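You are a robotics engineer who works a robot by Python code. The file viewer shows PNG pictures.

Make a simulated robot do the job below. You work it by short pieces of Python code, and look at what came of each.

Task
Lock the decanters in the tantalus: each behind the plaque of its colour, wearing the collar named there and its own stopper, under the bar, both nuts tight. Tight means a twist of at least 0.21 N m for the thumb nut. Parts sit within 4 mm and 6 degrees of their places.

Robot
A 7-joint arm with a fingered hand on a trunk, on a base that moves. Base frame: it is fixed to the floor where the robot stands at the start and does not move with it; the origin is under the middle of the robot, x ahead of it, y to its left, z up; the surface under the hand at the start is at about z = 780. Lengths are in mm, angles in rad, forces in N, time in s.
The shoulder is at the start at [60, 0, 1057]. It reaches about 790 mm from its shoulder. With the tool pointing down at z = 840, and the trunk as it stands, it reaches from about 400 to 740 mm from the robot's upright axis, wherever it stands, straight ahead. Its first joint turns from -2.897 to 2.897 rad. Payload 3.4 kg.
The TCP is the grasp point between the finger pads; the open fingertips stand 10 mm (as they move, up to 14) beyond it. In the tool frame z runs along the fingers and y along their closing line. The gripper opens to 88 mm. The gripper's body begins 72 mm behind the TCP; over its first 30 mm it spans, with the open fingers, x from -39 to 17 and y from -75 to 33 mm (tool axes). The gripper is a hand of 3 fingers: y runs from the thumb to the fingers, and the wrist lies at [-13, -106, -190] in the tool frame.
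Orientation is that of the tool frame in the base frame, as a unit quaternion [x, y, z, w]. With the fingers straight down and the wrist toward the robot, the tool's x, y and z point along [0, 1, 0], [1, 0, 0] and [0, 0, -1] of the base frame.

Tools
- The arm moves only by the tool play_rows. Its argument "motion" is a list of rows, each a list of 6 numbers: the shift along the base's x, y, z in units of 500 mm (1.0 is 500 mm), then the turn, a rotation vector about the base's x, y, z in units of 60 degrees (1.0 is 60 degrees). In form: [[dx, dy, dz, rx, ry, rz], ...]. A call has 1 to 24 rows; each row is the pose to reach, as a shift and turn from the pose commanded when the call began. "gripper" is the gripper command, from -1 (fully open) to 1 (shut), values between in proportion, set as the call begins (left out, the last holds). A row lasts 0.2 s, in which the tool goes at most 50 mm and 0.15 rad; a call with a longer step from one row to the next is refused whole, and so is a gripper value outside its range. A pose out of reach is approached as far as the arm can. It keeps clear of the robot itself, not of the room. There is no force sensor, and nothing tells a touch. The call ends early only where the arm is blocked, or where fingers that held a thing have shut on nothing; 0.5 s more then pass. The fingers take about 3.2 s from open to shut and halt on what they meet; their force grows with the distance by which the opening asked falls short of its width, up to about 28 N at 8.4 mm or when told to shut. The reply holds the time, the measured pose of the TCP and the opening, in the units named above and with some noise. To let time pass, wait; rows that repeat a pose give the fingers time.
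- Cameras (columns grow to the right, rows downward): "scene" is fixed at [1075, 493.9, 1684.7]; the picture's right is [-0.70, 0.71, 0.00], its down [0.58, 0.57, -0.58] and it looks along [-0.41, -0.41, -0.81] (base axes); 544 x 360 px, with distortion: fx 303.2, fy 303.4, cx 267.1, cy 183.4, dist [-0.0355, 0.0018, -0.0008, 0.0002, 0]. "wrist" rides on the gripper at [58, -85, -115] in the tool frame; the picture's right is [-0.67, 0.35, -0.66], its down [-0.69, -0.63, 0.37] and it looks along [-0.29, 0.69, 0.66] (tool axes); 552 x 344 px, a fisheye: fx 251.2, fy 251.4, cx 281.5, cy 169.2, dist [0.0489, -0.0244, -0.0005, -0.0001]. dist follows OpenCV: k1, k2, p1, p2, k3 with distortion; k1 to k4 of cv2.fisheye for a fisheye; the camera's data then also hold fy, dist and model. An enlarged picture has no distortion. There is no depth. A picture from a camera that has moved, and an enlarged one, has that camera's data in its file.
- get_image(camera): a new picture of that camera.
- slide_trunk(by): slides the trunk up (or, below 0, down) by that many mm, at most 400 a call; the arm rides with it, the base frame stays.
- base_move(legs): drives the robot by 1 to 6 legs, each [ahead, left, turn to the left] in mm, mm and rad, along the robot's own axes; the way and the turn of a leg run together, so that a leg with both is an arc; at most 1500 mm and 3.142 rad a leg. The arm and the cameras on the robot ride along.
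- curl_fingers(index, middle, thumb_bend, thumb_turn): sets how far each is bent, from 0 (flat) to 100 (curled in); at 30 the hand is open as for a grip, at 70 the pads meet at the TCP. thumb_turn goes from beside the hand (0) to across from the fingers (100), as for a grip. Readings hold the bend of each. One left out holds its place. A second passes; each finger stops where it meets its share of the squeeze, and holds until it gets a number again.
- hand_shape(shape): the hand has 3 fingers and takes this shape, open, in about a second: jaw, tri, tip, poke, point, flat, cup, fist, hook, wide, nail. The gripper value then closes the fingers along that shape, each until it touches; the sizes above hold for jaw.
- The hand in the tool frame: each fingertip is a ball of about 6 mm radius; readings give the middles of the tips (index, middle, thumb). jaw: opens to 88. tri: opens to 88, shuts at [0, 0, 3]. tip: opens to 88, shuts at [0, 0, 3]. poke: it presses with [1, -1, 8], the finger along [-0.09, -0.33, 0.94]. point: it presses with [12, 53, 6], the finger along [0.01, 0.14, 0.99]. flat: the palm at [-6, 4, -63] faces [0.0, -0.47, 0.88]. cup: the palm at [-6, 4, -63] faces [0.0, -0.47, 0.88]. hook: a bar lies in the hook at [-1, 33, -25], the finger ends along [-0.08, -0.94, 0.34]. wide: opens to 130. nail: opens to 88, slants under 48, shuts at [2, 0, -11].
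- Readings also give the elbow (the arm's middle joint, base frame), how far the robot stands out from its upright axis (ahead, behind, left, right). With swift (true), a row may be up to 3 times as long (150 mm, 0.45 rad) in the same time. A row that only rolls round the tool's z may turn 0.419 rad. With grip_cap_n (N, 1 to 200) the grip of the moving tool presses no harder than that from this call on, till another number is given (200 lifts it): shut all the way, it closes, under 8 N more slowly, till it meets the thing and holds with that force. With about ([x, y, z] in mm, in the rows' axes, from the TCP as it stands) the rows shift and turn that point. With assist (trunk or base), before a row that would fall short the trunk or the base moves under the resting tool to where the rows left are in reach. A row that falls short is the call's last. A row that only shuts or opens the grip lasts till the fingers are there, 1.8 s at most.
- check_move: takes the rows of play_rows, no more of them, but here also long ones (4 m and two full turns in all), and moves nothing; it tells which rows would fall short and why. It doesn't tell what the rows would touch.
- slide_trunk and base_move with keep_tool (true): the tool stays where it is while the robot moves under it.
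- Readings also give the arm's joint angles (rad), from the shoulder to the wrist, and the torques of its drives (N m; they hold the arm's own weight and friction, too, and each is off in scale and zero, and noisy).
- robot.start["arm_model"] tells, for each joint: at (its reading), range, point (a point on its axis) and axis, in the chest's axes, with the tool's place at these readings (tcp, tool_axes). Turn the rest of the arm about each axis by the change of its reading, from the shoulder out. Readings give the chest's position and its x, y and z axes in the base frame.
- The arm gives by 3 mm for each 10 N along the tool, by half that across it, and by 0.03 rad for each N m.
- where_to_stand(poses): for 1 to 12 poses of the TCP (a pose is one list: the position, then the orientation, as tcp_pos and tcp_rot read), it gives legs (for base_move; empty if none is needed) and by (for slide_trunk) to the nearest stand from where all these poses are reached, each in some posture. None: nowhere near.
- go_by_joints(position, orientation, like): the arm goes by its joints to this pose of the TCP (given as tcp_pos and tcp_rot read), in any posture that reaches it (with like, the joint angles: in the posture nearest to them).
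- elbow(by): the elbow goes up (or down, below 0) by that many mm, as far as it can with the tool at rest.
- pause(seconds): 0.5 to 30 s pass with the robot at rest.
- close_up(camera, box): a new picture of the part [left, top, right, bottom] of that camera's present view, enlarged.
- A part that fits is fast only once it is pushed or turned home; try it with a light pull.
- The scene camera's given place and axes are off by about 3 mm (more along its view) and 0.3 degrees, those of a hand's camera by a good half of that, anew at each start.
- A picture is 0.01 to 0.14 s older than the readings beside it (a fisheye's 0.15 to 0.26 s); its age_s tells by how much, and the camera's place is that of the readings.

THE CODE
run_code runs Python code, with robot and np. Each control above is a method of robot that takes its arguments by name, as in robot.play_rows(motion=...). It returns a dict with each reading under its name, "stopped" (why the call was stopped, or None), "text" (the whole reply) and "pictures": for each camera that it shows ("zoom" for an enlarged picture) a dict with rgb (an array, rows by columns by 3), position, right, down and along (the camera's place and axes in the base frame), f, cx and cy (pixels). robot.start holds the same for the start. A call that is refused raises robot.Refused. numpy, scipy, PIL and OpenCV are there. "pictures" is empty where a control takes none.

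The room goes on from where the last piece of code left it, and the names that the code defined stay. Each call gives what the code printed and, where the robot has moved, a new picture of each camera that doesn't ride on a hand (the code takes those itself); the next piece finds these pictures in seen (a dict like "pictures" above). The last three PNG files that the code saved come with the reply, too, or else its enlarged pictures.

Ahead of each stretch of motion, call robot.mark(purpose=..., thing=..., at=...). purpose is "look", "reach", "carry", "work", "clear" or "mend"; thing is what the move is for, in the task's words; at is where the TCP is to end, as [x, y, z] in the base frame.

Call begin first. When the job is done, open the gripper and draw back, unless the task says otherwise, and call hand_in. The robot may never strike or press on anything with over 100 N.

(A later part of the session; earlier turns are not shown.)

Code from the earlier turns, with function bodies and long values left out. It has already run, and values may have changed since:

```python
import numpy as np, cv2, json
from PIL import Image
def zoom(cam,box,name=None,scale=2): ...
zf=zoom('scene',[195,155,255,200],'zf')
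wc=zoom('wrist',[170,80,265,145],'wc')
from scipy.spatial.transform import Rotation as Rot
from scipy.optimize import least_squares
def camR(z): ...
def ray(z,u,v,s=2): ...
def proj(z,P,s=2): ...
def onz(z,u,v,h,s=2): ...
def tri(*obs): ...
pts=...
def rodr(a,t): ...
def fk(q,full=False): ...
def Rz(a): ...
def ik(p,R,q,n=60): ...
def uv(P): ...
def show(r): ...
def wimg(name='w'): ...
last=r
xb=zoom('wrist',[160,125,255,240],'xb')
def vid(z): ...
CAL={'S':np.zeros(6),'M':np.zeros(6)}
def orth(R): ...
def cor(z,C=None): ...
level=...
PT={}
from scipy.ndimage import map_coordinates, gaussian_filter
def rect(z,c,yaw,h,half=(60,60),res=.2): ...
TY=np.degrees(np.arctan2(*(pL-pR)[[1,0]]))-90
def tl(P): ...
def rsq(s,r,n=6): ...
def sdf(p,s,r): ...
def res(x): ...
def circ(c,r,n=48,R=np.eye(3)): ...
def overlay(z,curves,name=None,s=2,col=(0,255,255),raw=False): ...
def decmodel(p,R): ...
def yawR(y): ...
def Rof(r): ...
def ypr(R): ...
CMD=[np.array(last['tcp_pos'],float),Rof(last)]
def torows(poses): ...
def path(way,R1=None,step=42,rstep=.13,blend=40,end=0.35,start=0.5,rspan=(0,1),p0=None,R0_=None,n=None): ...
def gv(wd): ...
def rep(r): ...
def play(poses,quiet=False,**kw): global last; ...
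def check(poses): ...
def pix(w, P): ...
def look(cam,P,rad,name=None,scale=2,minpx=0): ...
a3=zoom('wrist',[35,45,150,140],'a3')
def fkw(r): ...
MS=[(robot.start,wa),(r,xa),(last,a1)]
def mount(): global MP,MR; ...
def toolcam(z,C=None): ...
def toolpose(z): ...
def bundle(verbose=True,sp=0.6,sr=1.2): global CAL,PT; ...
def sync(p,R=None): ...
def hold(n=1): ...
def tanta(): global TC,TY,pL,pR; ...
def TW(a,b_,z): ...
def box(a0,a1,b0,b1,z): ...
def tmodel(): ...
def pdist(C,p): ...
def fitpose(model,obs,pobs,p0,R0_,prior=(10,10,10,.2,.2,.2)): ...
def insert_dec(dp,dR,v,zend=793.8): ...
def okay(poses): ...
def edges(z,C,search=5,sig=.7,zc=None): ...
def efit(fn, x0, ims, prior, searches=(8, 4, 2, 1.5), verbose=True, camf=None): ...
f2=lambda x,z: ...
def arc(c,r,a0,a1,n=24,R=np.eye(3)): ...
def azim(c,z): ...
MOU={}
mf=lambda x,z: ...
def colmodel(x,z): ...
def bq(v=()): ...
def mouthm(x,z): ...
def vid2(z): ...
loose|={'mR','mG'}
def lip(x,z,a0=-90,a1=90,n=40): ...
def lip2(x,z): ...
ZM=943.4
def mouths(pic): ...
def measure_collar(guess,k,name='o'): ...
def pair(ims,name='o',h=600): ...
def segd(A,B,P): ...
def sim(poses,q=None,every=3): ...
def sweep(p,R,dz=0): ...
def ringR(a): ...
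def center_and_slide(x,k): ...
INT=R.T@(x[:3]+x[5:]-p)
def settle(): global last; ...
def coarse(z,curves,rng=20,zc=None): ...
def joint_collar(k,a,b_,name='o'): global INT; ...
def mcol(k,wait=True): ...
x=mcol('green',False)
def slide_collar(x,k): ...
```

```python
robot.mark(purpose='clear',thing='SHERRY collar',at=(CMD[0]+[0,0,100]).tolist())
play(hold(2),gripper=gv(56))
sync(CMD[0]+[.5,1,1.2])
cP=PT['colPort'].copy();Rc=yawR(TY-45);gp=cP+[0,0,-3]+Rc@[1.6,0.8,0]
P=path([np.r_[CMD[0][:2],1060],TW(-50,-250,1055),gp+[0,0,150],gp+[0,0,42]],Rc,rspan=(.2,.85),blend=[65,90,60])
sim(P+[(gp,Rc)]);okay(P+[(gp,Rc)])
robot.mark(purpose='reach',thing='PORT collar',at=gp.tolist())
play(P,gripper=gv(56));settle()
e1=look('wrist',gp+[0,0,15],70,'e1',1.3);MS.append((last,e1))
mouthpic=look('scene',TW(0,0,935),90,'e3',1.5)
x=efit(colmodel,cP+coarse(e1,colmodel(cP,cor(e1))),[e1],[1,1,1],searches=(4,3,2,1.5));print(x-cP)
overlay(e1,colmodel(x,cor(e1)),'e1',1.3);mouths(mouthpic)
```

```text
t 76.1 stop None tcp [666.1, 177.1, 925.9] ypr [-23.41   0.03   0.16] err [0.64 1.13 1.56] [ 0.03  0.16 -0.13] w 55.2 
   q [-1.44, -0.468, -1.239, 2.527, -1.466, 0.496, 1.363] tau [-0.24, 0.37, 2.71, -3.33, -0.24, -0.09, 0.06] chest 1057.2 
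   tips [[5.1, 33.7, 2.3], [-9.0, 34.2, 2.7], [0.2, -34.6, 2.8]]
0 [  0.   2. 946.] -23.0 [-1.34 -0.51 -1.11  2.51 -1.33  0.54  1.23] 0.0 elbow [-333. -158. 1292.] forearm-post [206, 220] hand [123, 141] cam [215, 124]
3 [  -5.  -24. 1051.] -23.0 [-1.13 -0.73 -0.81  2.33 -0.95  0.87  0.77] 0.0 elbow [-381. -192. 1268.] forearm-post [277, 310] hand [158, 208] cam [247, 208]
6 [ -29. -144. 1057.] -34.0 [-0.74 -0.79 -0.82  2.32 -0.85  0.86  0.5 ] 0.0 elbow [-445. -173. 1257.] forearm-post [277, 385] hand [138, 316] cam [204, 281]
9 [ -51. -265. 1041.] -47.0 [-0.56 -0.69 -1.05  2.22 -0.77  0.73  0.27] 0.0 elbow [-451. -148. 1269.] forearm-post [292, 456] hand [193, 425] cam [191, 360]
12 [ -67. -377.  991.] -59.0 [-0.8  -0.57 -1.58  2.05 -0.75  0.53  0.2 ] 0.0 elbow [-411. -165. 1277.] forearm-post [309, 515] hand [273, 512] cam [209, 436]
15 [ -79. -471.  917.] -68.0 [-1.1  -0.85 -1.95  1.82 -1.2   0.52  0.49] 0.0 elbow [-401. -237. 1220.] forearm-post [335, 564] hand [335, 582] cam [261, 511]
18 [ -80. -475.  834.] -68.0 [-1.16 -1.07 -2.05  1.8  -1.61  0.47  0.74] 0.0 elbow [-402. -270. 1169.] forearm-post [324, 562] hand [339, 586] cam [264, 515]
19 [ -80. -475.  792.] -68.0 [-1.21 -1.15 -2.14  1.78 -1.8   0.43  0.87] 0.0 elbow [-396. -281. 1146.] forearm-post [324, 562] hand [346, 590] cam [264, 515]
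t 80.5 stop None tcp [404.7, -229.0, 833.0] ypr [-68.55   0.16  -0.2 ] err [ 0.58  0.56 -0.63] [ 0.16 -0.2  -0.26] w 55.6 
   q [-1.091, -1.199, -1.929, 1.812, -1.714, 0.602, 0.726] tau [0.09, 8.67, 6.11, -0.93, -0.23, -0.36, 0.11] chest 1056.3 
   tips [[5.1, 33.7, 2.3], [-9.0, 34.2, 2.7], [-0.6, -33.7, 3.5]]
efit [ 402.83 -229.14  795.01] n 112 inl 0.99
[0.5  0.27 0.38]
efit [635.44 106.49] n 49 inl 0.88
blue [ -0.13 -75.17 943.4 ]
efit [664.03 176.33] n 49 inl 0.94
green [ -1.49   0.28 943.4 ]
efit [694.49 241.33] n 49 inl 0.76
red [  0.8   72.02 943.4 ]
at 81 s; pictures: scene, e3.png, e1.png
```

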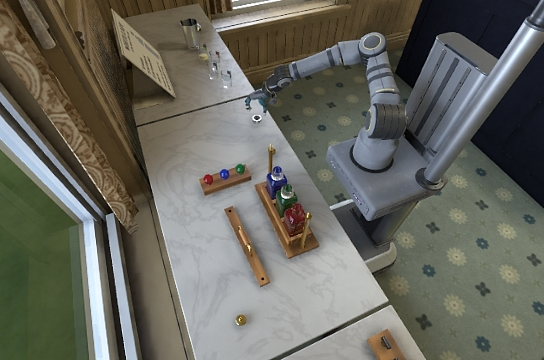

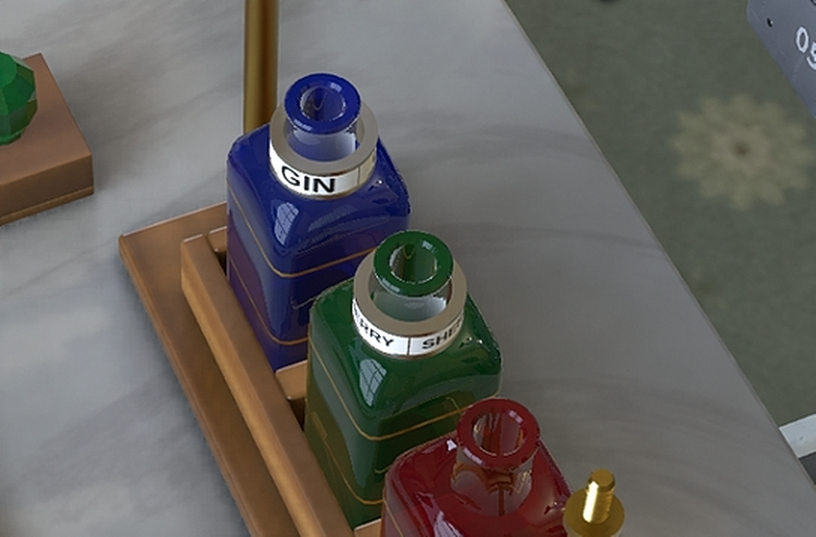

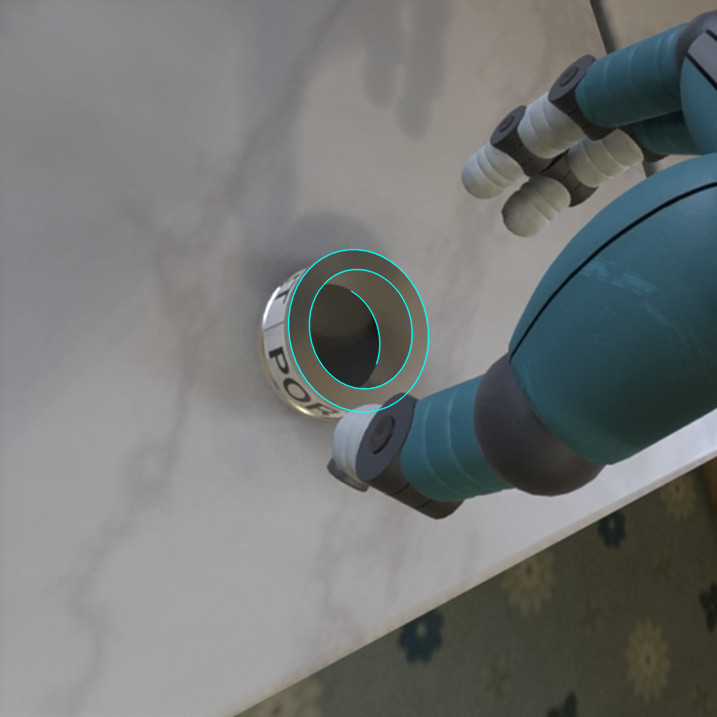

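```python
p,R=toolpose(e1);print('tool',p-CMD[0]);sync(p,R)
gp=x+[0,0,-2.6]+Rc@[1.6,0.8,0]
play(path([gp],Rc,step=15),gripper=gv(50))
play(hold(),gripper=1,grip_cap_n=10)
assert 26<last['width']<42
Rt=yawR(TY)
tgt=MOU['red']+[0,0,12+8]+Rt@[1.4,1.0,0]
P=path([CMD[0]+[0,0,160],TW(-45,-245,1065),TW(0,72,1060),tgt],Rt,blend=[70,90,60],step=44,rspan=(.15,.75))
print(len(P));okay(P+[(tgt-[0,0,38],Rt)]);sim(P,every=4)
robot.mark(purpose='carry',thing='PORT collar',at=(tgt-[0,0,38]).tolist())
play(P)
x=mcol('red')
```

```text
tool [-0.43  1.25 -0.62]
t 82.1 stop None tcp [405.3, -230.5, 792.7] ypr [-68.57  -0.27   0.18] err [ 0.69 -1.21  0.29] [-0.27  0.18 -0.28] w 49.8 
   q [-1.168, -1.222, -2.061, 1.777, -1.84, 0.511, 0.85] tau [-0.43, 8.47, 5.98, -1.26, -0.24, -0.28, 0.09] chest 1056.8 
   tips [[4.6, 31.3, 3.0], [-9.2, 30.8, 2.6], [0.8, -31.9, 2.8]]
t 83.6 stop None tcp [405.2, -230.6, 792.7] ypr [-68.57  -0.27   0.18] err [ 0.59 -1.31  0.29] [-0.27  0.18 -0.28] w 32.1 
   q [-1.168, -1.223, -2.061, 1.778, -1.841, 0.511, 0.85] tau [-0.22, 8.96, 6.15, -1.1, -0.18, -0.28, 0.06] chest 1056.8 
   tips [[4.9, 21.7, 3.0], [-9.3, 21.7, 2.2], [0.5, -22.8, 2.6]]
20
0 [ -79. -475.  814.] -68.0 [-1.17 -1.12 -2.08  1.8  -1.71  0.47  0.8 ] 0.0 elbow [-402. -276. 1156.] forearm-post [323, 561] hand [341, 587] cam [263, 514]
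4 [ -74. -438.  967.] -62.0 [-0.95 -0.85 -1.7   1.87 -1.11  0.66  0.35] 0.0 elbow [-425. -223. 1225.] forearm-post [336, 558] hand [321, 562] cam [246, 488]
8 [ -51. -283. 1043.] -46.0 [-0.59 -0.68 -1.12  2.16 -0.73  0.73  0.18] 0.0 elbow [-447. -152. 1269.] forearm-post [302, 473] hand [209, 443] cam [199, 377]
12 [ -26. -112. 1063.] -29.0 [-0.52 -0.64 -0.63  2.33 -0.53  0.74  0.27] 0.0 elbow [-444. -126. 1282.] forearm-post [282, 372] hand [141, 290] cam [219, 268]
16 [  -2.   58. 1048.] -23.0 [-0.59 -0.36 -0.2   2.28 -0.5   0.66  0.7 ] 0.0 elbow [-384.  -80. 1313.] forearm-post [311, 270] hand [216, 149] cam [305, 180]
19 [  2.  73. 963.] -23.0 [-0.49 -0.17 -0.09  2.41 -0.73  0.39  1.03] 0.0 elbow [-345.  -48. 1320.] forearm-post [263, 194] hand [197, 78] cam [284, 111]
t 88.1 stop None tcp [694.3, 241.9, 964.0] ypr [-23.57  -0.38  -0.25] err [-1.66 -0.32  0.6 ] [-0.38 -0.25 -0.29] w 31.9 
   q [-1.061, -0.216, -0.628, 2.414, -0.963, 0.466, 1.204] tau [0.02, -4.11, 1.34, -3.85, -0.29, -0.18, 0.09] chest 1057.1 
   tips [[4.9, 21.7, 3.0], [-9.3, 21.7, 2.2], [1.0, -24.9, 2.4]]
efit [0.49 2.12 3.28] n 58 inl 0.88
efit [693.32 239.48 966.32   0.15  -0.47] n 101 inl 0.83
efit [691.14 238.43 963.41   0.34  -0.26] n 121 inl 0.86
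tri [-2.57 -2.41 21.55] [0.06 0.06]
efit [692.06 239.   965.13   0.25  -0.46   1.09   0.67   1.49] n 276 inl 0.89
collar top - mouth [-2.43 -2.32 21.73] in tool [-2.33 -1.04 -2.48]
at 89 s; pictures: scene, o.png
```

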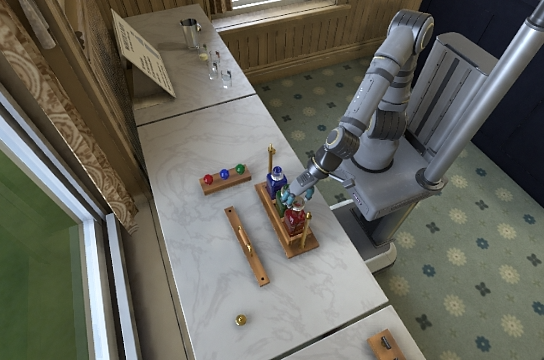

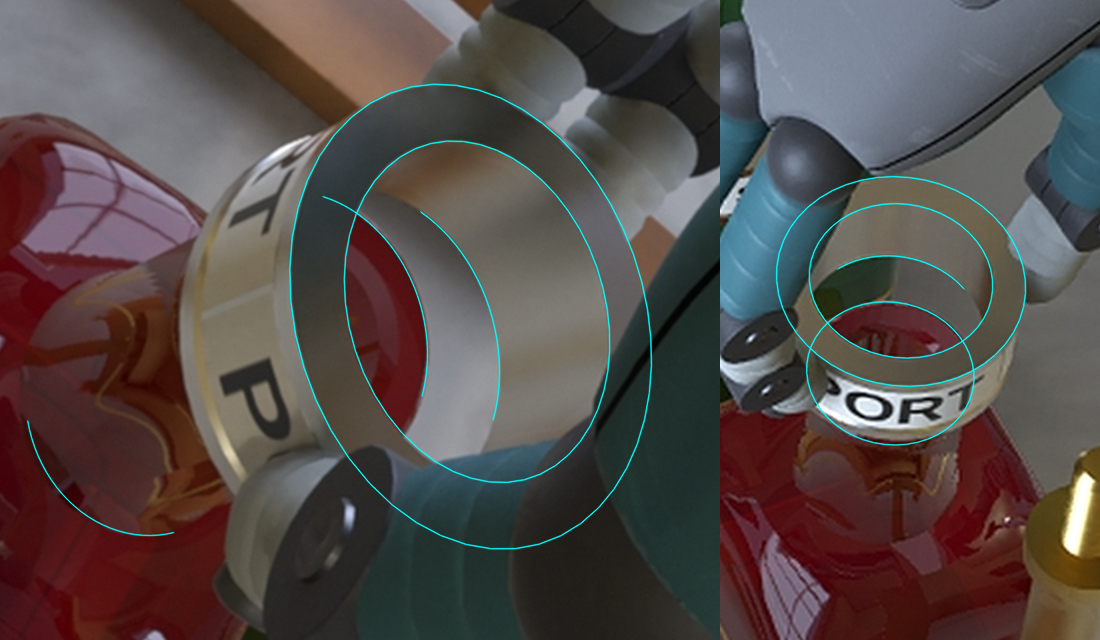

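```python
slide_collar(x,'red')
```

```text
t 90.8 stop None tcp [699.6, 244.7, 928.1] ypr [-23.57  -0.38  -0.25] err [1.3  0.21 0.93] [-0.38 -0.25 -0.29] w 32.2 
   q [-1.018, -0.073, -0.599, 2.442, -1.114, 0.33, 1.419] tau [-0.04, -4.5, 0.9, -4.1, -0.24, -0.28, 0.13] chest 1057.1 
   tips [[6.3, 19.6, 3.0], [-9.3, 21.7, 2.2], [-1.0, -24.4, 1.8]]
at 91 s; pictures: scene, o2.png
```

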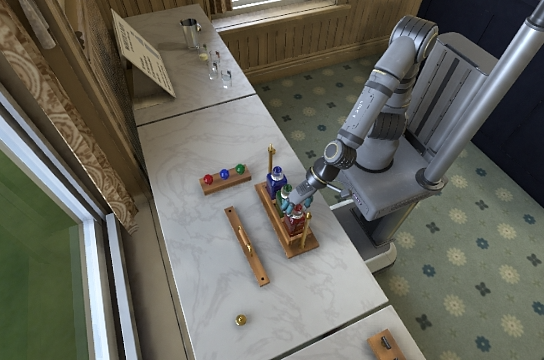

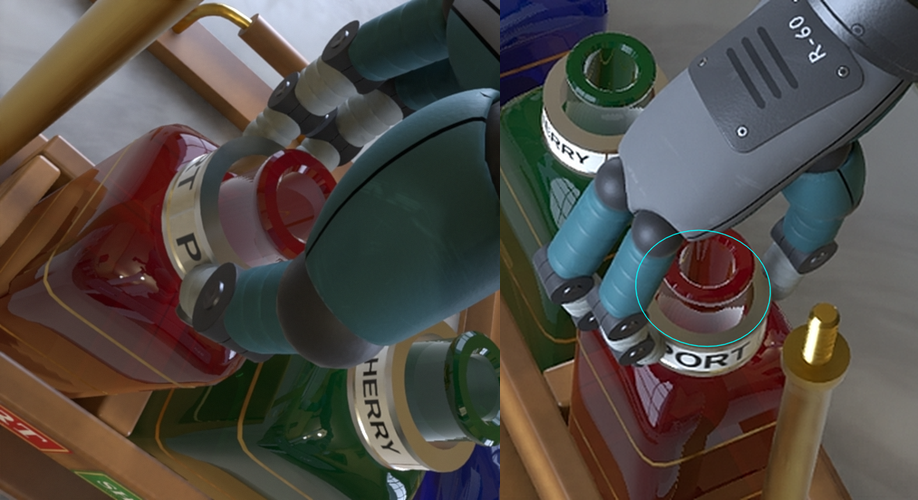

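```python
robot.mark(purpose='clear',thing='PORT collar',at=(CMD[0]+[0,0,80]).tolist())
play(hold(2),gripper=gv(56))
def poly(c,r,n,ph,R=np.eye(3),sub=1):
    t=np.radians(ph+np.arange(n+1)*360/n);Q=np.stack([r*np.cos(t),r*np.sin(t),0*t],1)
    return np.array(c)+Q@R.T
c=PT['stB']
def onplane_axis(z,u,v,c,az):
    o,d=ray(cor(z),u,v);n=Rz(az)@[0,1,0];t=(c-o)@n/(d@n);P=o+t*d;return np.linalg.norm((P-c)[:2]),P[2]-c[2]
for u,v in[(496,283),(519,290),(545,287)]:
    P=onz(cor(zf),u,v,c[2])-c;print(np.linalg.norm(P[:2]),np.degrees(np.arctan2(P[1],P[0])))
print('ring2',tri((cor(xb),776,372),(cor(wc),840,427))[0]-PT['stR'])
prof=[(0,10),(-10.5,18),(-22,18),(-32,10),(-33,12),(-36.6,12)]
def stopm(c,ph,R=np.eye(3)): return [poly(c+R@[0,0,h],r,10,ph,R) for h,r in prof]
M=sum([stopm(PT[k],-22.4) for k in('stR','stB','stG')],[])
pair([overlay(zf,M,s=4)[380:1000,350:1300],overlay(wc,M,s=3)[550:1030,430:1130]],'o',600)
pair([overlay(a3,M,s=2)[450:880,200:900]],'o2',600)
for k in('stR','stB','stG'):print(k,PT[k],tl(PT[k]))
```

```text
t 92.3 stop None tcp [699.9, 244.8, 928.4] ypr [-23.57  -0.38  -0.25] err [1.6  0.31 1.23] [-0.38 -0.25 -0.29] w 53.9 
   q [-1.018, -0.073, -0.599, 2.44, -1.114, 0.328, 1.419] tau [-0.22, -4.67, 0.7, -3.55, -0.16, -0.05, 0.06] chest 1057.1 
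   tips [[5.9, 32.6, 2.5], [-9.7, 34.7, 3.3], [0.7, -33.9, 1.9]]
10.471304633931284 4.567988443856316
10.07718153143182 36.138310486211
10.042106996474145 69.27555923906951
ring2 [-2.51  7.32 -3.16]
stR [768.51 -98.08 843.17] [ 202.97 -210.47  843.17]
stB [713.07 -75.43 843.28] [ 143.09 -211.59  843.28]
stG [657.48 -52.81 843.2 ] [  83.08 -212.78  843.2 ]
at 92 s; pictures: scene, o.png, o2.png
```

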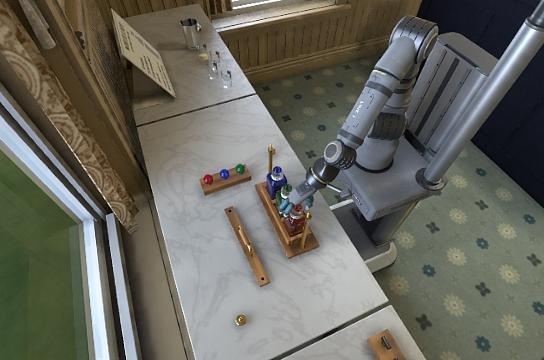

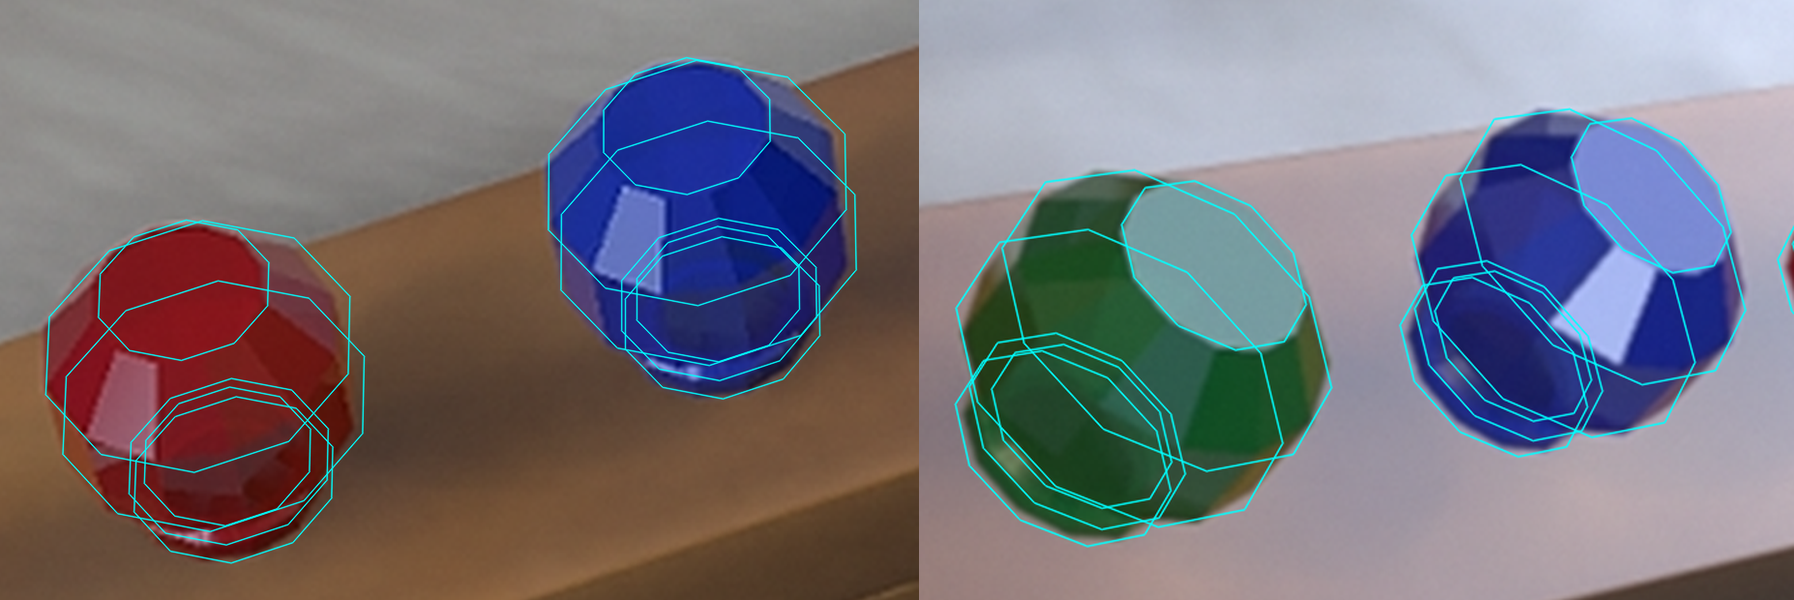

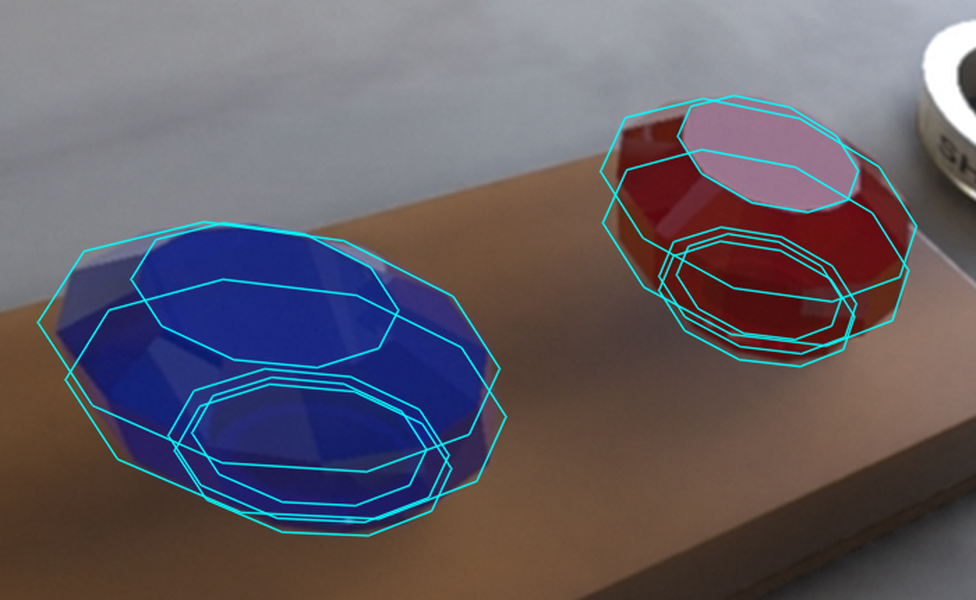

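```python
prof=[(0,10),(-10.3,17),(-21.5,17),(-32,10),(-33,11.5),(-36.3,11.5)]
for k in('stR','stB','stG'):
  for dy in (-40,35,50):
    o=sweep(PT[k]-[0,0,13],yawR(TY+dy));print(k,dy,[None if a is None else a[1] for a in o])
sync(CMD[0]+[0,0,.3])
Rc=yawR(TY-40);gp=PT['stR']+[0,0,-13]+Rc@[1.8,0.8,0]
P=path([np.r_[CMD[0][:2],1020],TW(150,-60,1020),gp+[0,0,150],gp+[0,0,48]],Rc,rspan=(.3,.85),blend=[45,70,70])
sim(P+[(gp,Rc)],every=2);okay(P+[(gp,Rc)])
```

```text
stR -40 [86, 90, 91, 90, 89, 85, 79]
stR 35 [65, 96, 118, 134, 146, 154, 157]
stR 50 [60, 90, 114, 132, 145, 154, 157]
stB -40 [48, 53, 55, 55, 56, 56, 54]
stB 35 [68, 105, 127, 141, 150, 157, 160]
stB 50 [69, 108, 133, 150, 162, 171, 175]
stG -40 [28, 29, 29, 29, 29, 29, 29]
stG 35 [79, 118, 137, 147, 152, 154, 154]
stG 50 [78, 121, 145, 158, 167, 172, 174]
0 [  3.  76. 947.] -23.0 [-1.02 -0.14 -0.59  2.42 -0.98  0.39  1.26] 0.0 elbow [-326.  -57. 1319.] forearm-post [256, 180] hand [197, 69] cam [283, 100]
2 [  14.   66. 1012.] -23.0 [-1.05 -0.29 -0.62  2.29 -0.77  0.6   0.95] 0.0 elbow [-344.  -92. 1315.] forearm-post [285, 230] hand [206, 116] cam [291, 141]
4 [  70.   14. 1020.] -25.0 [-1.1  -0.14 -0.92  2.12 -0.47  0.51  0.54] 0.0 elbow [-321.  -66. 1318.] forearm-post [248, 244] hand [178, 174] cam [242, 143]
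6 [ 126.  -41. 1019.] -36.0 [-0.97  0.21 -1.05  1.9   0.1   0.5   0.15] 0.0 elbow [-274.    3. 1308.] forearm-post [227, 261] hand [173, 232] cam [215, 171]
8 [ 167. -108. 1007.] -47.0 [-0.66  0.44 -0.94  1.71  0.33  0.54  0.08] 0.0 elbow [-220.   18. 1284.] forearm-post [210, 285] hand [173, 282] cam [195, 222]
10 [ 193. -178.  984.] -58.0 [-0.43  0.64 -0.89  1.53  0.44  0.58  0.12] 0.0 elbow [-171.    9. 1253.] forearm-post [195, 291] hand [176, 332] cam [188, 280]
12 [ 205. -210.  919.] -63.0 [-0.31  0.82 -0.81  1.47  0.51  0.48  0.17] 0.0 elbow [-135.   -0. 1218.] forearm-post [148, 262] hand [163, 346] cam [180, 301]
14 [ 205. -210.  878.] -63.0 [-0.27  0.88 -0.75  1.49  0.54  0.39  0.16] 0.0 elbow [-124.   -3. 1204.] forearm-post [120, 246] hand [156, 342] cam [178, 299]
15 [ 205. -210.  830.] -63.0 [-0.22  0.97 -0.67  1.48  0.58  0.29  0.14] 0.0 elbow [-110.   -9. 1183.] forearm-post [91, 228] hand [161, 345] cam [178, 299]
at 92 s; pictures: scene
```

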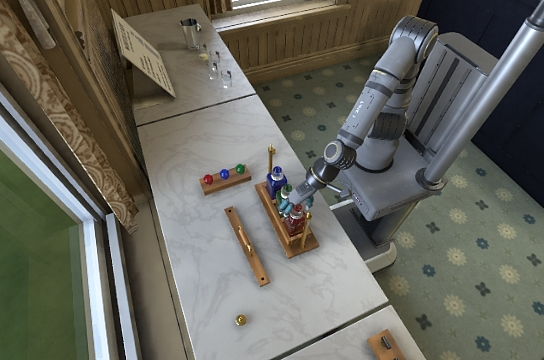

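```python
robot.mark(purpose='reach',thing='red stopper',at=gp.tolist())
play(P,gripper=gv(50));settle()
def ngon(c,r,n,ph,R=np.eye(3)):
    Q=poly(c,r,n,ph,R);return [np.array([Q[i]+t*(Q[i+1]-Q[i]) for t in np.linspace(.2,.8,4)]) for i in range(n)]
def find_stopper(k):
    e1=look('wrist',PT[k],60);MS.append((last,e1))
    f=lambda x,z:ngon([x[0],x[1],PT[k][2]],x[3],10,x[2])
    g=PT[k]+coarse(e1,[circ(PT[k],9.8)],25);g=onz(cor(e1),*proj(cor(e1),g)[0],PT[k][2])
    x=efit(f,np.r_[g[:2],3,10],[e1],[2,2,20,.3],searches=(4,3,2));c=np.r_[x[:2],PT[k][2]]
    overlay(e1,stopm(c,x[2]),'e1',1.5);p,R=toolpose(e1);print('seen-known',c-PT[k],'tool-cmd',p-CMD[0]);return c,p,R
c,p,R=find_stopper('stR')
mouthpic=look('scene',TW(0,0,935),90,'e3',1.5);mouths(mouthpic)
```

```text
t 96.7 stop None tcp [768.4, -97.5, 878.4] ypr [-63.18  -0.3    0.28] err [-2.08  0.49  0.23] [-0.3   0.28  0.11] w 49.6 
   q [-0.288, 0.883, -0.771, 1.499, 0.579, 0.394, 0.129] tau [-0.6, -11.63, -2.91, -3.4, 0.0, -0.45, 0.11] chest 1056.3 
   tips [[4.7, 30.9, 3.1], [-9.8, 31.5, 3.2], [0.0, -30.8, 2.3]]
efit [768.93 -97.51   2.26  10.09] n 40 inl 0.85
seen-known [0.42 0.57 0.  ] tool-cmd [-1.12  0.58 -0.28]
efit [635.44 106.48] n 49 inl 0.88
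blue [ -0.13 -75.18 943.4 ]
efit [664.  176.3] n 49 inl 0.94
green [ -1.5    0.24 943.4 ]
efit [694.54 241.35] n 49 inl 0.82
red [  0.84  72.06 943.4 ]
at 97 s; pictures: scene, e1.png, e3.png
```

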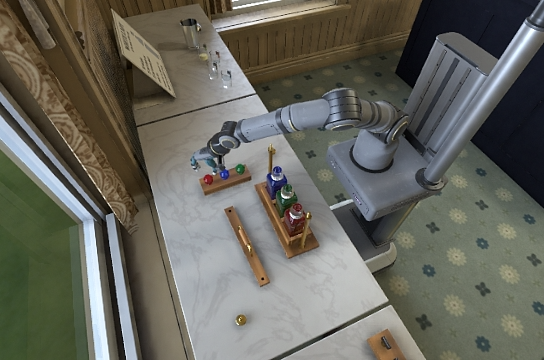

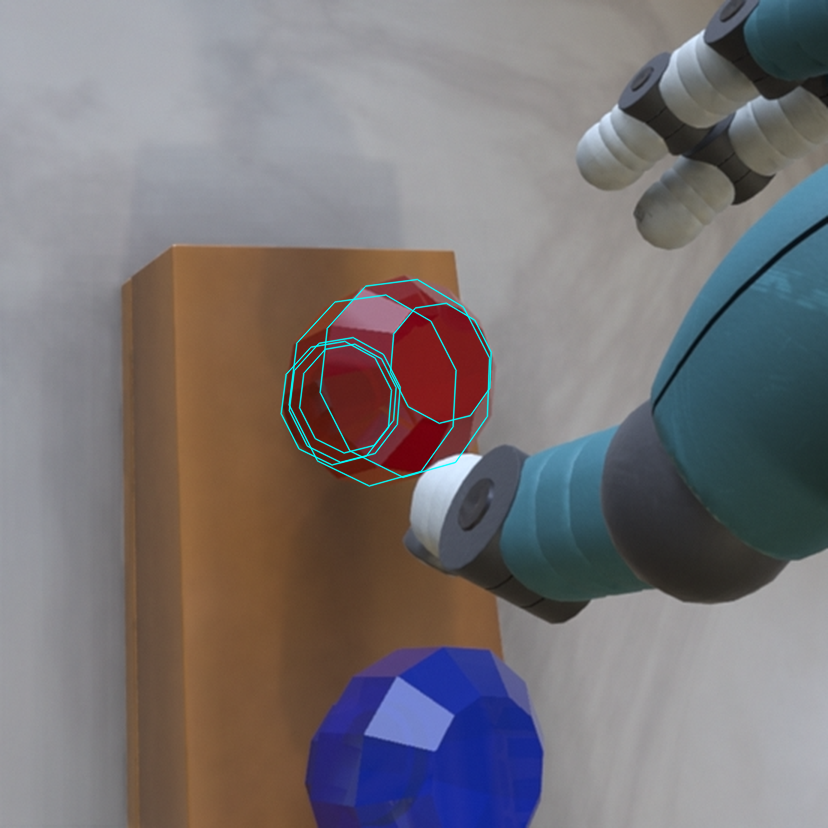

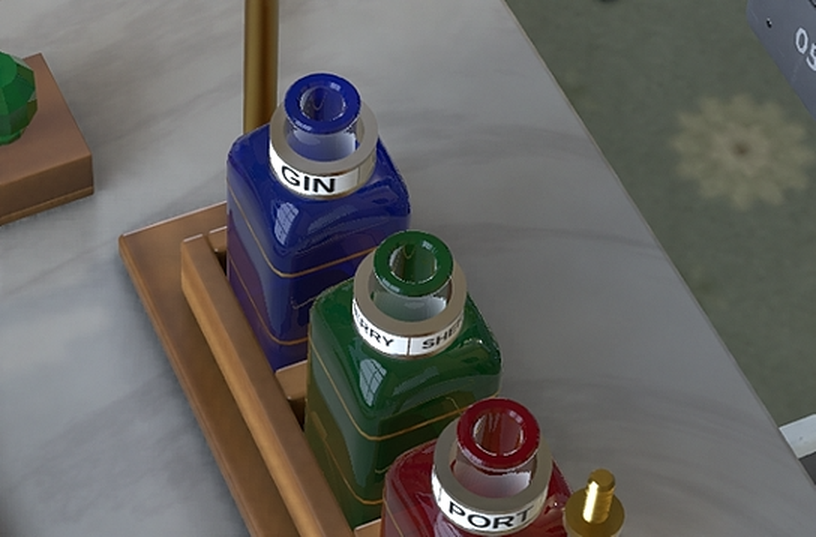

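```python
sync(p,R)
gp=c+[0,0,-13]+Rc@[1.8,1.1,0]
play(path([gp],Rc,step=17),gripper=gv(46))
play(hold(),gripper=1,grip_cap_n=10)
assert 20<last['width']<38
g1=look('wrist',gp,45)
Rt=yawR(TY)
tgt=MOU['red']+[0,0,57]+Rt@[1.8,1.0,0]
L=[(CMD[0]+[0,0,h],Rc) for h in(5,14,28)]
P=L+path([CMD[0]+[0,0,170],TW(100,20,1045),TW(0,73,1040),tgt],Rt,blend=[90,60,25],step=42,rspan=(.25,.8),p0=L[-1][0])
print(len(P));okay(P+[(tgt-[0,0,38],Rt)]);sim(P,every=3)
robot.mark(purpose='carry',thing='red stopper',at=(tgt-[0,0,34]).tolist())
play(P);settle()
c1=look('wrist',MOU['red']+[0,0,30],50,'c1');c2=look('scene',MOU['red']+[0,0,35],60,'c2')
pair([g1['rgb']],'g1')
```

```text
t 98.4 stop None tcp [772.6, -98.6, 829.8] ypr [-63.65   0.11   0.03] err [ 1.57 -0.92 -0.37] [ 0.11  0.03 -0.36] w 45.6 
   q [-0.236, 0.977, -0.695, 1.477, 0.614, 0.307, 0.133] tau [0.17, -12.25, -2.71, -3.18, 0.01, -0.44, 0.02] chest 1056.3 
   tips [[5.6, 27.7, 3.1], [-8.0, 29.2, 2.6], [0.6, -28.9, 3.1]]
t 100.2 stop None tcp [772.3, -98.7, 829.8] ypr [-63.65   0.11   0.03] err [ 1.27 -1.02 -0.37] [ 0.11  0.03 -0.36] w 27.1 
   q [-0.236, 0.977, -0.693, 1.477, 0.614, 0.307, 0.131] tau [-0.19, -12.59, -3.05, -3.34, -0.02, -0.41, 0.05] chest 1056.3 
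   tips [[4.8, 17.8, 2.9], [-8.7, 18.6, 3.5], [-0.4, -21.5, 2.0]]
17
0 [ 205. -209.  835.] -63.0 [-0.24  0.96 -0.69  1.48  0.61  0.31  0.13] 0.0 elbow [-111.   -6. 1184.] forearm-post [94, 228] hand [160, 344] cam [178, 299]
3 [ 205. -209.  879.] -63.0 [-0.28  0.88 -0.76  1.49  0.56  0.4   0.15] 0.0 elbow [-124.   -2. 1203.] forearm-post [121, 245] hand [156, 342] cam [178, 299]
6 [ 195. -188.  988.] -62.0 [-0.44  0.68 -0.93  1.49  0.43  0.62  0.21] 0.0 elbow [-164.   13. 1246.] forearm-post [200, 288] hand [183, 340] cam [197, 292]
9 [ 146.  -80. 1025.] -44.0 [-0.85  0.33 -1.03  1.79  0.19  0.56  0.18] 0.0 elbow [-250.   16. 1298.] forearm-post [228, 283] hand [177, 265] cam [210, 205]
12 [  82.   25. 1043.] -27.0 [-1.32 -0.13 -1.08  2.02 -0.5   0.61  0.6 ] 0.0 elbow [-313.  -66. 1317.] forearm-post [273, 255] hand [203, 185] cam [266, 159]
15 [   1.   74. 1015.] -23.0 [-1.13 -0.35 -0.64  2.32 -0.84  0.66  1.03] 0.0 elbow [-346. -106. 1311.] forearm-post [296, 236] hand [213, 113] cam [302, 151]
16 [   2.   74. 1000.] -23.0 [-1.1  -0.31 -0.63  2.35 -0.86  0.6   1.06] 0.0 elbow [-344.  -97. 1314.] forearm-post [286, 224] hand [208, 101] cam [296, 138]
t 104.6 stop None tcp [697.4, 242.7, 1000.3] ypr [-23.51   0.13  -0.19] err [ 1.23  0.09 -0.1 ] [ 0.13 -0.19 -0.22] w 26.3 
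   q [-1.185, -0.323, -0.707, 2.34, -0.894, 0.621, 1.093] tau [-0.28, -2.87, 1.7, -4.72, -0.24, -0.19, 0.02] chest 1056.5 
   tips [[4.8, 17.8, 2.9], [-9.3, 17.9, 3.0], [0.1, -21.4, 2.1]]
at 105 s; pictures: scene, c1.png, c2.png, g1.png
```

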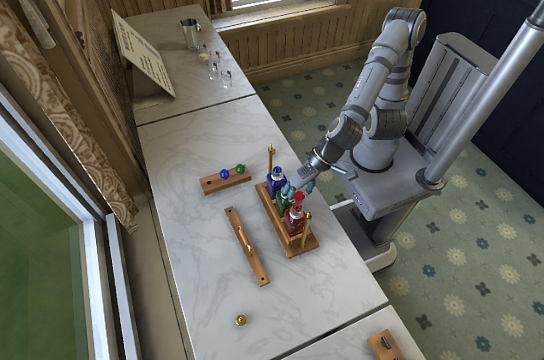

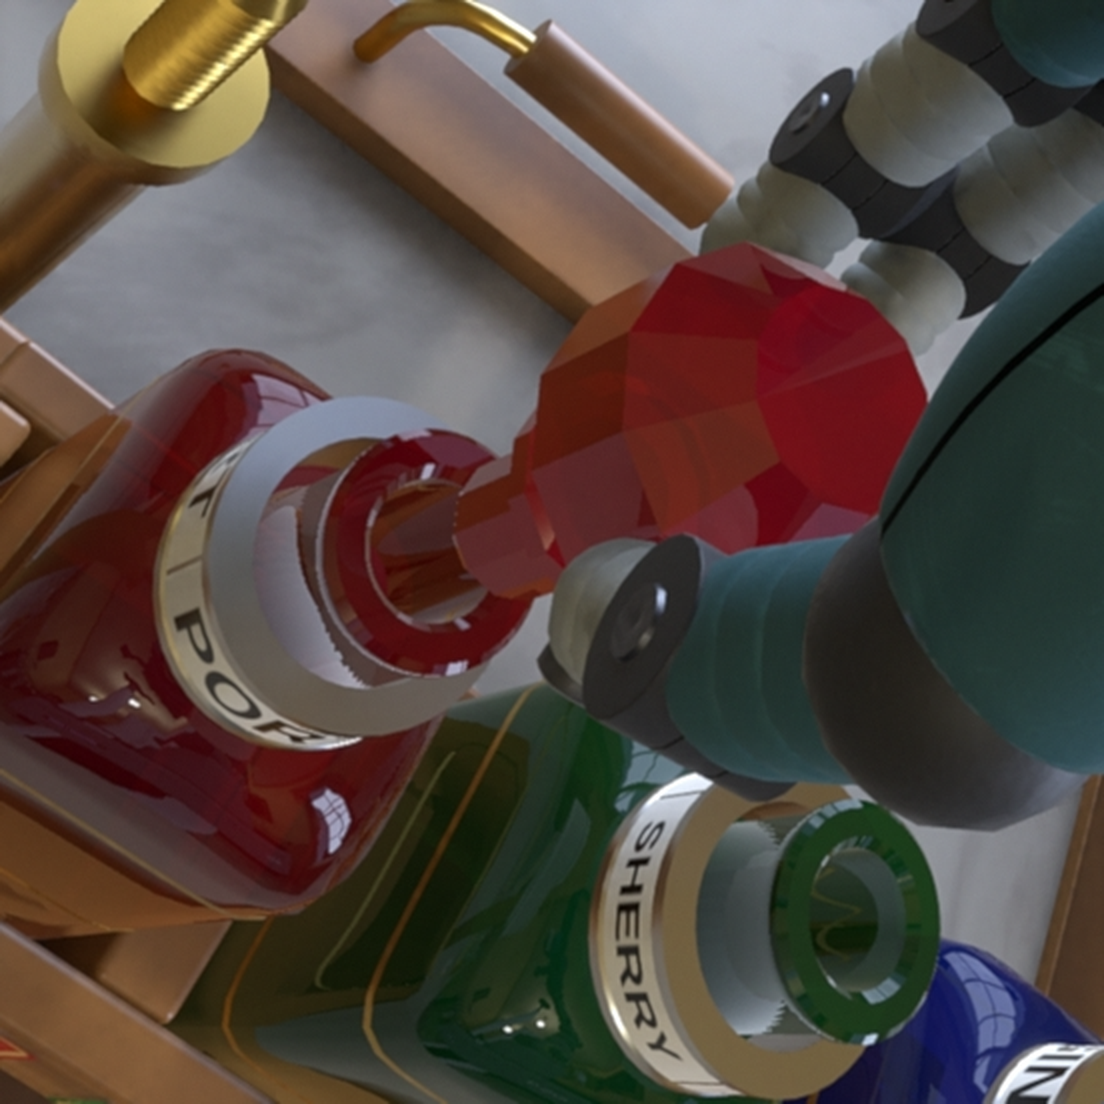

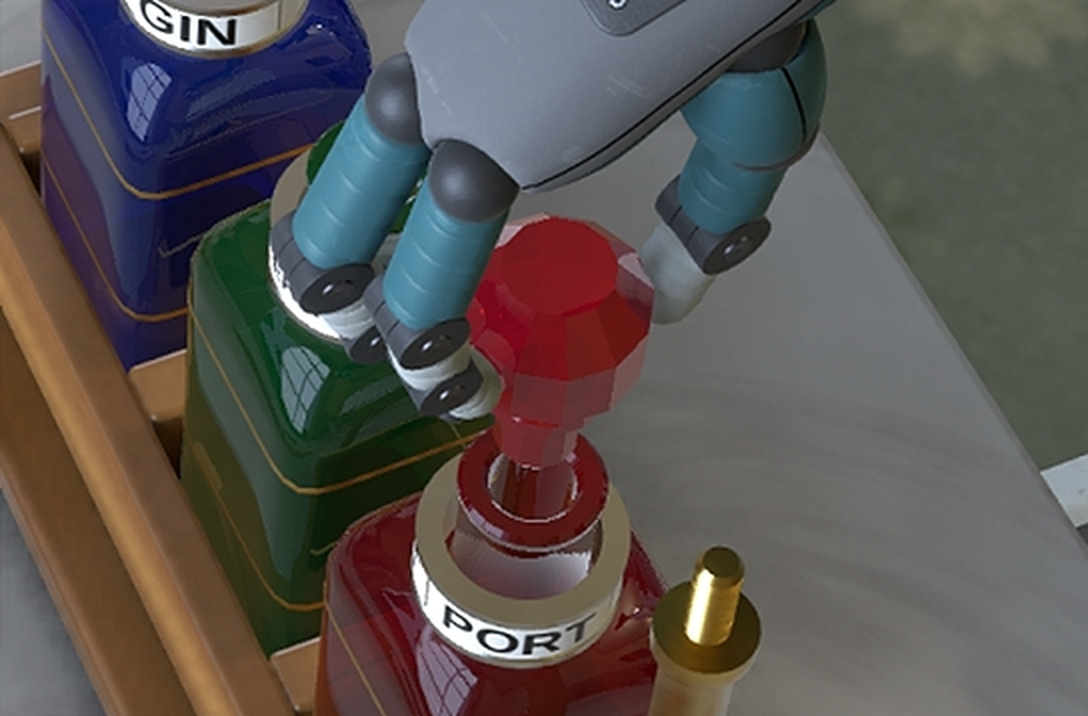

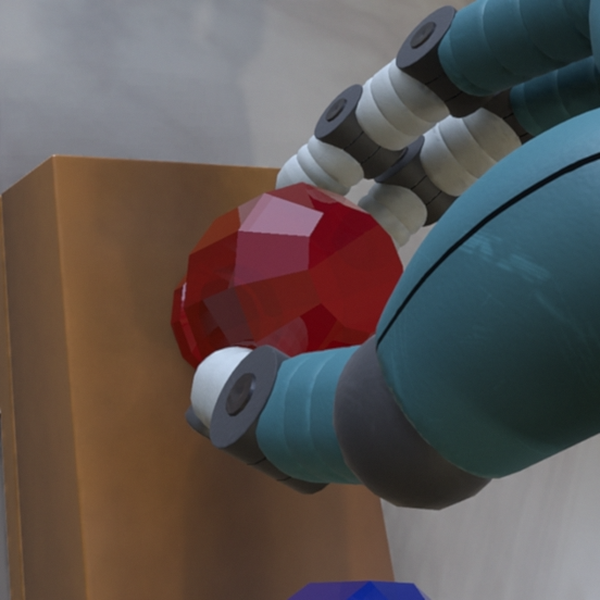

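```python
def lipfit(z,k):
    m=MOU[k]-[0,0,.7];cs=lambda d,zc:[circ(m+d+[0,0,.7],12.9),circ(m+d+[0,0,.7],8.6)]
    d=efit(cs,coarse(z,cs(np.zeros(3),0),20),[z],[.3,.3,.3],searches=(3,2));return d
def shiftview(z,d):
    v=vid(z);CAL[v]=CAL.get(v,np.zeros(6)).copy();CAL[v][:3]-=orth(camR(z)).T@d
pts['h8a']=[(c1,638,622),(c2,737,245)];pts['h8b']=[(c1,809,113),(c2,452,394)]
pts['mR2']=[(c1,434,553),(c2,533,487)];pts['mG2']=[(c1,859,921),(mouthpic,*proj(cor(mouthpic),MOU['green'])[0])];level.append(['mR2','mG2','mR','mG'])
print(proj(cor(c2),MOU['red']))
pts['postL_sh']=[(c1,163,66),(c2,707,625)];level.append(['postL_sh','postR_sh']);loose.add('postL_sh')
bq(['mR2','mG2','h8a','h8b','postL_sh']);print(CAL[vid(c1)])
def fit_stopper(obs,g,free=False):
    global prof
    idx=[0,1,2,6]
    def pr(x):
        p=list(prof)
        if free:
            p[0]=(0,x[6]);p[1]=(x[7],x[8]);p[2]=(x[9],x[10]);p[6]=(x[11],x[12])
        return p
    zs={id(z):cor(z) for z,_,_ in obs}
    def res(x):
        R=Rot.from_rotvec([x[3],x[4],0],degrees=True).as_matrix();p=pr(x);o=[]
        for z,k,L in obs:
            Q=proj(zs[id(z)],poly(x[:3]+R@[0,0,p[k][0]],p[k][1],10,x[5],R))
            for q in L: e=Q-q;o+=list(e[np.linalg.norm(e,axis=1).argmin()])
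        return o
    best=min((least_squares(res,np.r_[g,0,0,ph,[10,-10.3,17,-21.5,17,-55,7.5] if free else []],loss='soft_l1',f_scale=2) for ph in range(0,36,9)),key=lambda s:s.cost)
    x=best.x;prof=pr(x);R=Rot.from_rotvec([x[3],x[4],0],degrees=True).as_matrix();print(x,'rms',np.sqrt(np.mean(best.fun**2)))
    return x[:3],R,x[5]
prof=prof[:6]+[(-55,7.5)]
g=tri((cor(c1),842,400),(cor(c2),562,266))[0]
sc_,sR,ph=fit_stopper([(c1,0,[(757,396),(759,346),(775,306),(810,285),(928,397),(874,512),(820,503),(779,459)]),(c1,1,[(623,432),(630,333),(676,264),(747,241)]),(c1,2,[(529,472),(541,378)]),(c1,6,[(453,538),(459,495),(466,570),(500,598)]),
 (c2,0,[(563,315),(598,305),(615,283),(617,252),(597,228),(565,217),(530,306),(507,280)]),(c2,1,[(563,382),(619,364),(647,333),(651,285),(511,365)]),(c2,2,[(560,425),(610,410),(640,378)]),(c2,6,[(540,468),(566,461),(513,462)])],g,True)
print('top-mouth',sc_-PT['mR2'],'peg-mouth',sc_+sR@[0,0,prof[6][0]]-PT['mR2'])
M=stopm(sc_,ph,sR)+[circ(PT['mR2'],8.6),circ(PT['mR2'],12.9)]
pair([overlay(c1,M)[200:720,280:950],overlay(c2,M,s=3)[280:860,620:1040]])
```

```text
[[531.4  477.89]]
cost 78.81897399491142
S [ 1.15  1.63 -3.1   5.12 -1.73 -2.79] [1.42 0.97 1.54 0.9  1.24 1.  ]
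M [ 1.4  -0.01  0.31 -0.45 -1.16  0.91] [0.36 0.4  1.11 1.11 1.07 1.06]
h8a [ 672.06  259.83 1013.47] [0.64 0.78 1.05] res [0.28 0.71]
h8b [ 724.61  243.12 1007.66] [0.64 0.76 0.99] res [0.01 0.02]
mR2 [694.69 241.64 942.76] [0.65 0.76 1.07] res [0.64 2.43]
mG2 [663.9  175.7  942.87] [0.65 0.82 1.07] res [0.25 0.46]
postL_sh [716.62 295.3  983.82] [0.79 0.83 1.09] res [0.87 2.03]

tantalus [ 665.28  175.25 1004.62] -23.279439473191715 260.57348815901514
[-0.52 -0.44 -0.01  0.45 -0.99  0.74]
[ 695.22  241.61 1012.46    0.4     0.95   39.68    9.39  -10.32   15.81  -24.34   15.57  -53.25    6.88] rms 7.281207418214449
top-mouth [ 0.53 -0.03 69.7 ] peg-mouth [-0.35  0.35 16.46]
at 105 s; pictures: o.png
```

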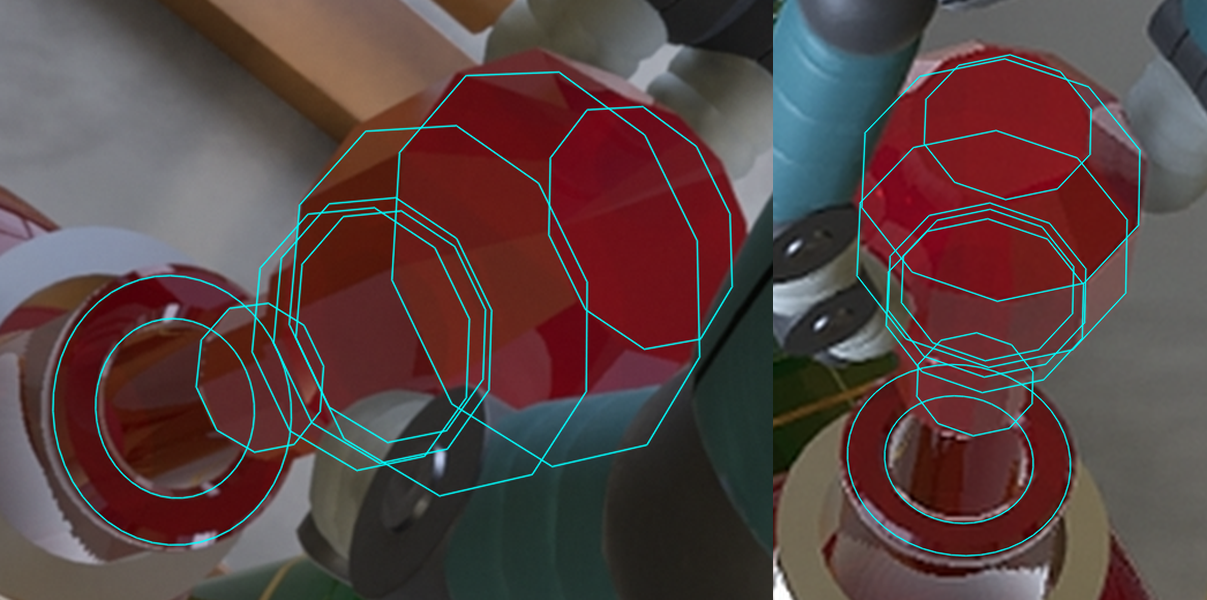

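```python
NS=12
def stopm(c,ph,R=np.eye(3)): return [poly(c+R@[0,0,h],r,NS,ph,R) for h,r in [prof[i] for i in(0,1,2,6)]]
def fit_stopper(obs,g,free=False):
    global prof
    def pr(x):
        p=list(prof)
        if free:
            p[0]=(0,x[6]);p[1]=(x[7],x[8]);p[2]=(x[9],x[10]);p[6]=(x[11],x[12])
        return p
    zs={id(z):cor(z) for z,_,_ in obs}
    def res(x):
        R=Rot.from_rotvec([x[3],x[4],0],degrees=True).as_matrix();p=pr(x);o=[]
        for z,k,L in obs:
            Q=proj(zs[id(z)],poly(x[:3]+R@[0,0,p[k][0]],p[k][1],NS,x[5],R))
            for q in L: e=Q-q;o+=list(e[np.linalg.norm(e,axis=1).argmin()])
        return o
    best=min((least_squares(res,np.r_[g,0,0,ph,[10,-10.3,17,-21.5,17,-55,7.5] if free else []],loss='soft_l1',f_scale=2) for ph in range(0,30,6)),key=lambda s:s.cost)
    x=best.x;prof=pr(x);R=Rot.from_rotvec([x[3],x[4],0],degrees=True).as_matrix();print(x,'rms',np.sqrt(np.mean(best.fun**2)))
    return x[:3],R,x[5]
def lipc(z,k):
    cs=lambda x,zc:[circ(np.r_[x[:2],ZM],x[2]),circ(np.r_[x[:2],ZM],x[3])]
    g=MOU[k]+coarse(z,cs(np.r_[MOU[k][:2],12.7,9],0),20);g=onz(cor(z),*proj(cor(z),g)[0],ZM)
    x=efit(cs,np.r_[g[:2],12.7,9],[z],[1,1,.2,.2],searches=(3,2));return (z,*proj(cor(z),np.r_[x[:2],ZM])[0])
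mouths(mouthpic)
pts['mR2']=[lipc(c1,'red'),lipc(c2,'red'),lipc(mouthpic,'red')];pts['mG2']=[lipc(c1,'green'),lipc(mouthpic,'green')]
print([o[1:] for o in pts['mR2']])
pts.pop('postL_sh');level.pop()
bq(['mR2','mG2'])
OB=[(c1,0,[(757,396),(759,346),(775,306),(810,285),(928,397),(874,512),(820,503),(779,459)]),(c1,1,[(623,432),(630,333),(676,264),(747,241)]),(c1,2,[(529,472),(541,378)]),(c1,6,[(453,538),(459,495),(466,570),(500,598)]),
 (c2,0,[(563,315),(598,305),(615,283),(617,252),(597,228),(565,217),(530,306),(507,280)]),(c2,1,[(563,382),(619,364),(647,333),(651,285),(511,365)]),(c2,2,[(560,425),(610,410),(640,378)]),(c2,6,[(540,468),(566,461),(513,462)])]
sc_,sR,ph=fit_stopper(OB,g,True)
print('top-mouth',sc_-PT['mR2'],'peg-mouth',sc_+sR@[0,0,prof[6][0]]-PT['mR2'])
M=stopm(sc_,ph,sR)+[circ(PT['mR2'],8.6),circ(PT['mR2'],12.9)]
pair([overlay(c1,M)[200:720,280:950],overlay(c2,M,s=3)[280:860,620:1040]])
```

```text
efit [635.48 106.29] n 49 inl 0.88
blue [ -0.13 -75.12 943.4 ]
efit [664.03 176.09] n 49 inl 0.94
green [ -1.49   0.28 943.4 ]
efit [694.52 241.08] n 49 inl 0.82
red [  0.84  72.03 943.4 ]
efit [695.72 241.24  12.91   8.96] n 79 inl 0.58
efit [694.41 241.94  12.93   8.58] n 87 inl 0.61
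efit [694.95 241.51  13.24   8.36] n 96 inl 0.8
efit [663.98 174.93  12.94   9.09] n 92 inl 0.64
efit [664.64 176.48  13.42   8.27] n 98 inl 0.86
[(np.float64(440.6966382276613), np.float64(542.8065556066188)), (np.float64(535.4042827691623), np.float64(480.3299119472843)), (np.float64(664.4173184453052), np.float64(578.1793240907912))]
cost 80.36891748105677
S [ 0.98  1.68 -3.37  5.17 -1.52 -2.74] [1.43 0.97 1.54 0.9  1.24 1.01]
M [ 1.41 -0.01  0.24 -0.38 -1.22  0.95] [0.36 0.4  1.11 1.12 1.08 1.06]
mR2 [695.13 241.89 944.17] [0.64 0.77 1.08] res [0.48 1.35 0.46]
mG2 [663.75 175.86 944.07] [0.68 0.85 1.08] res [0.44 2.51]

tantalus [ 665.3   175.31 1004.68] -23.287512989675506 260.60481553031826
[ 695.1   240.26 1011.75   -0.24    0.82   18.12    9.96   -9.     17.19  -23.42   17.23  -53.      8.09] rms 4.166947918732053
top-mouth [-0.03 -1.63 67.58] peg-mouth [-0.78 -1.85 14.59]
at 105 s; pictures: o.png
```

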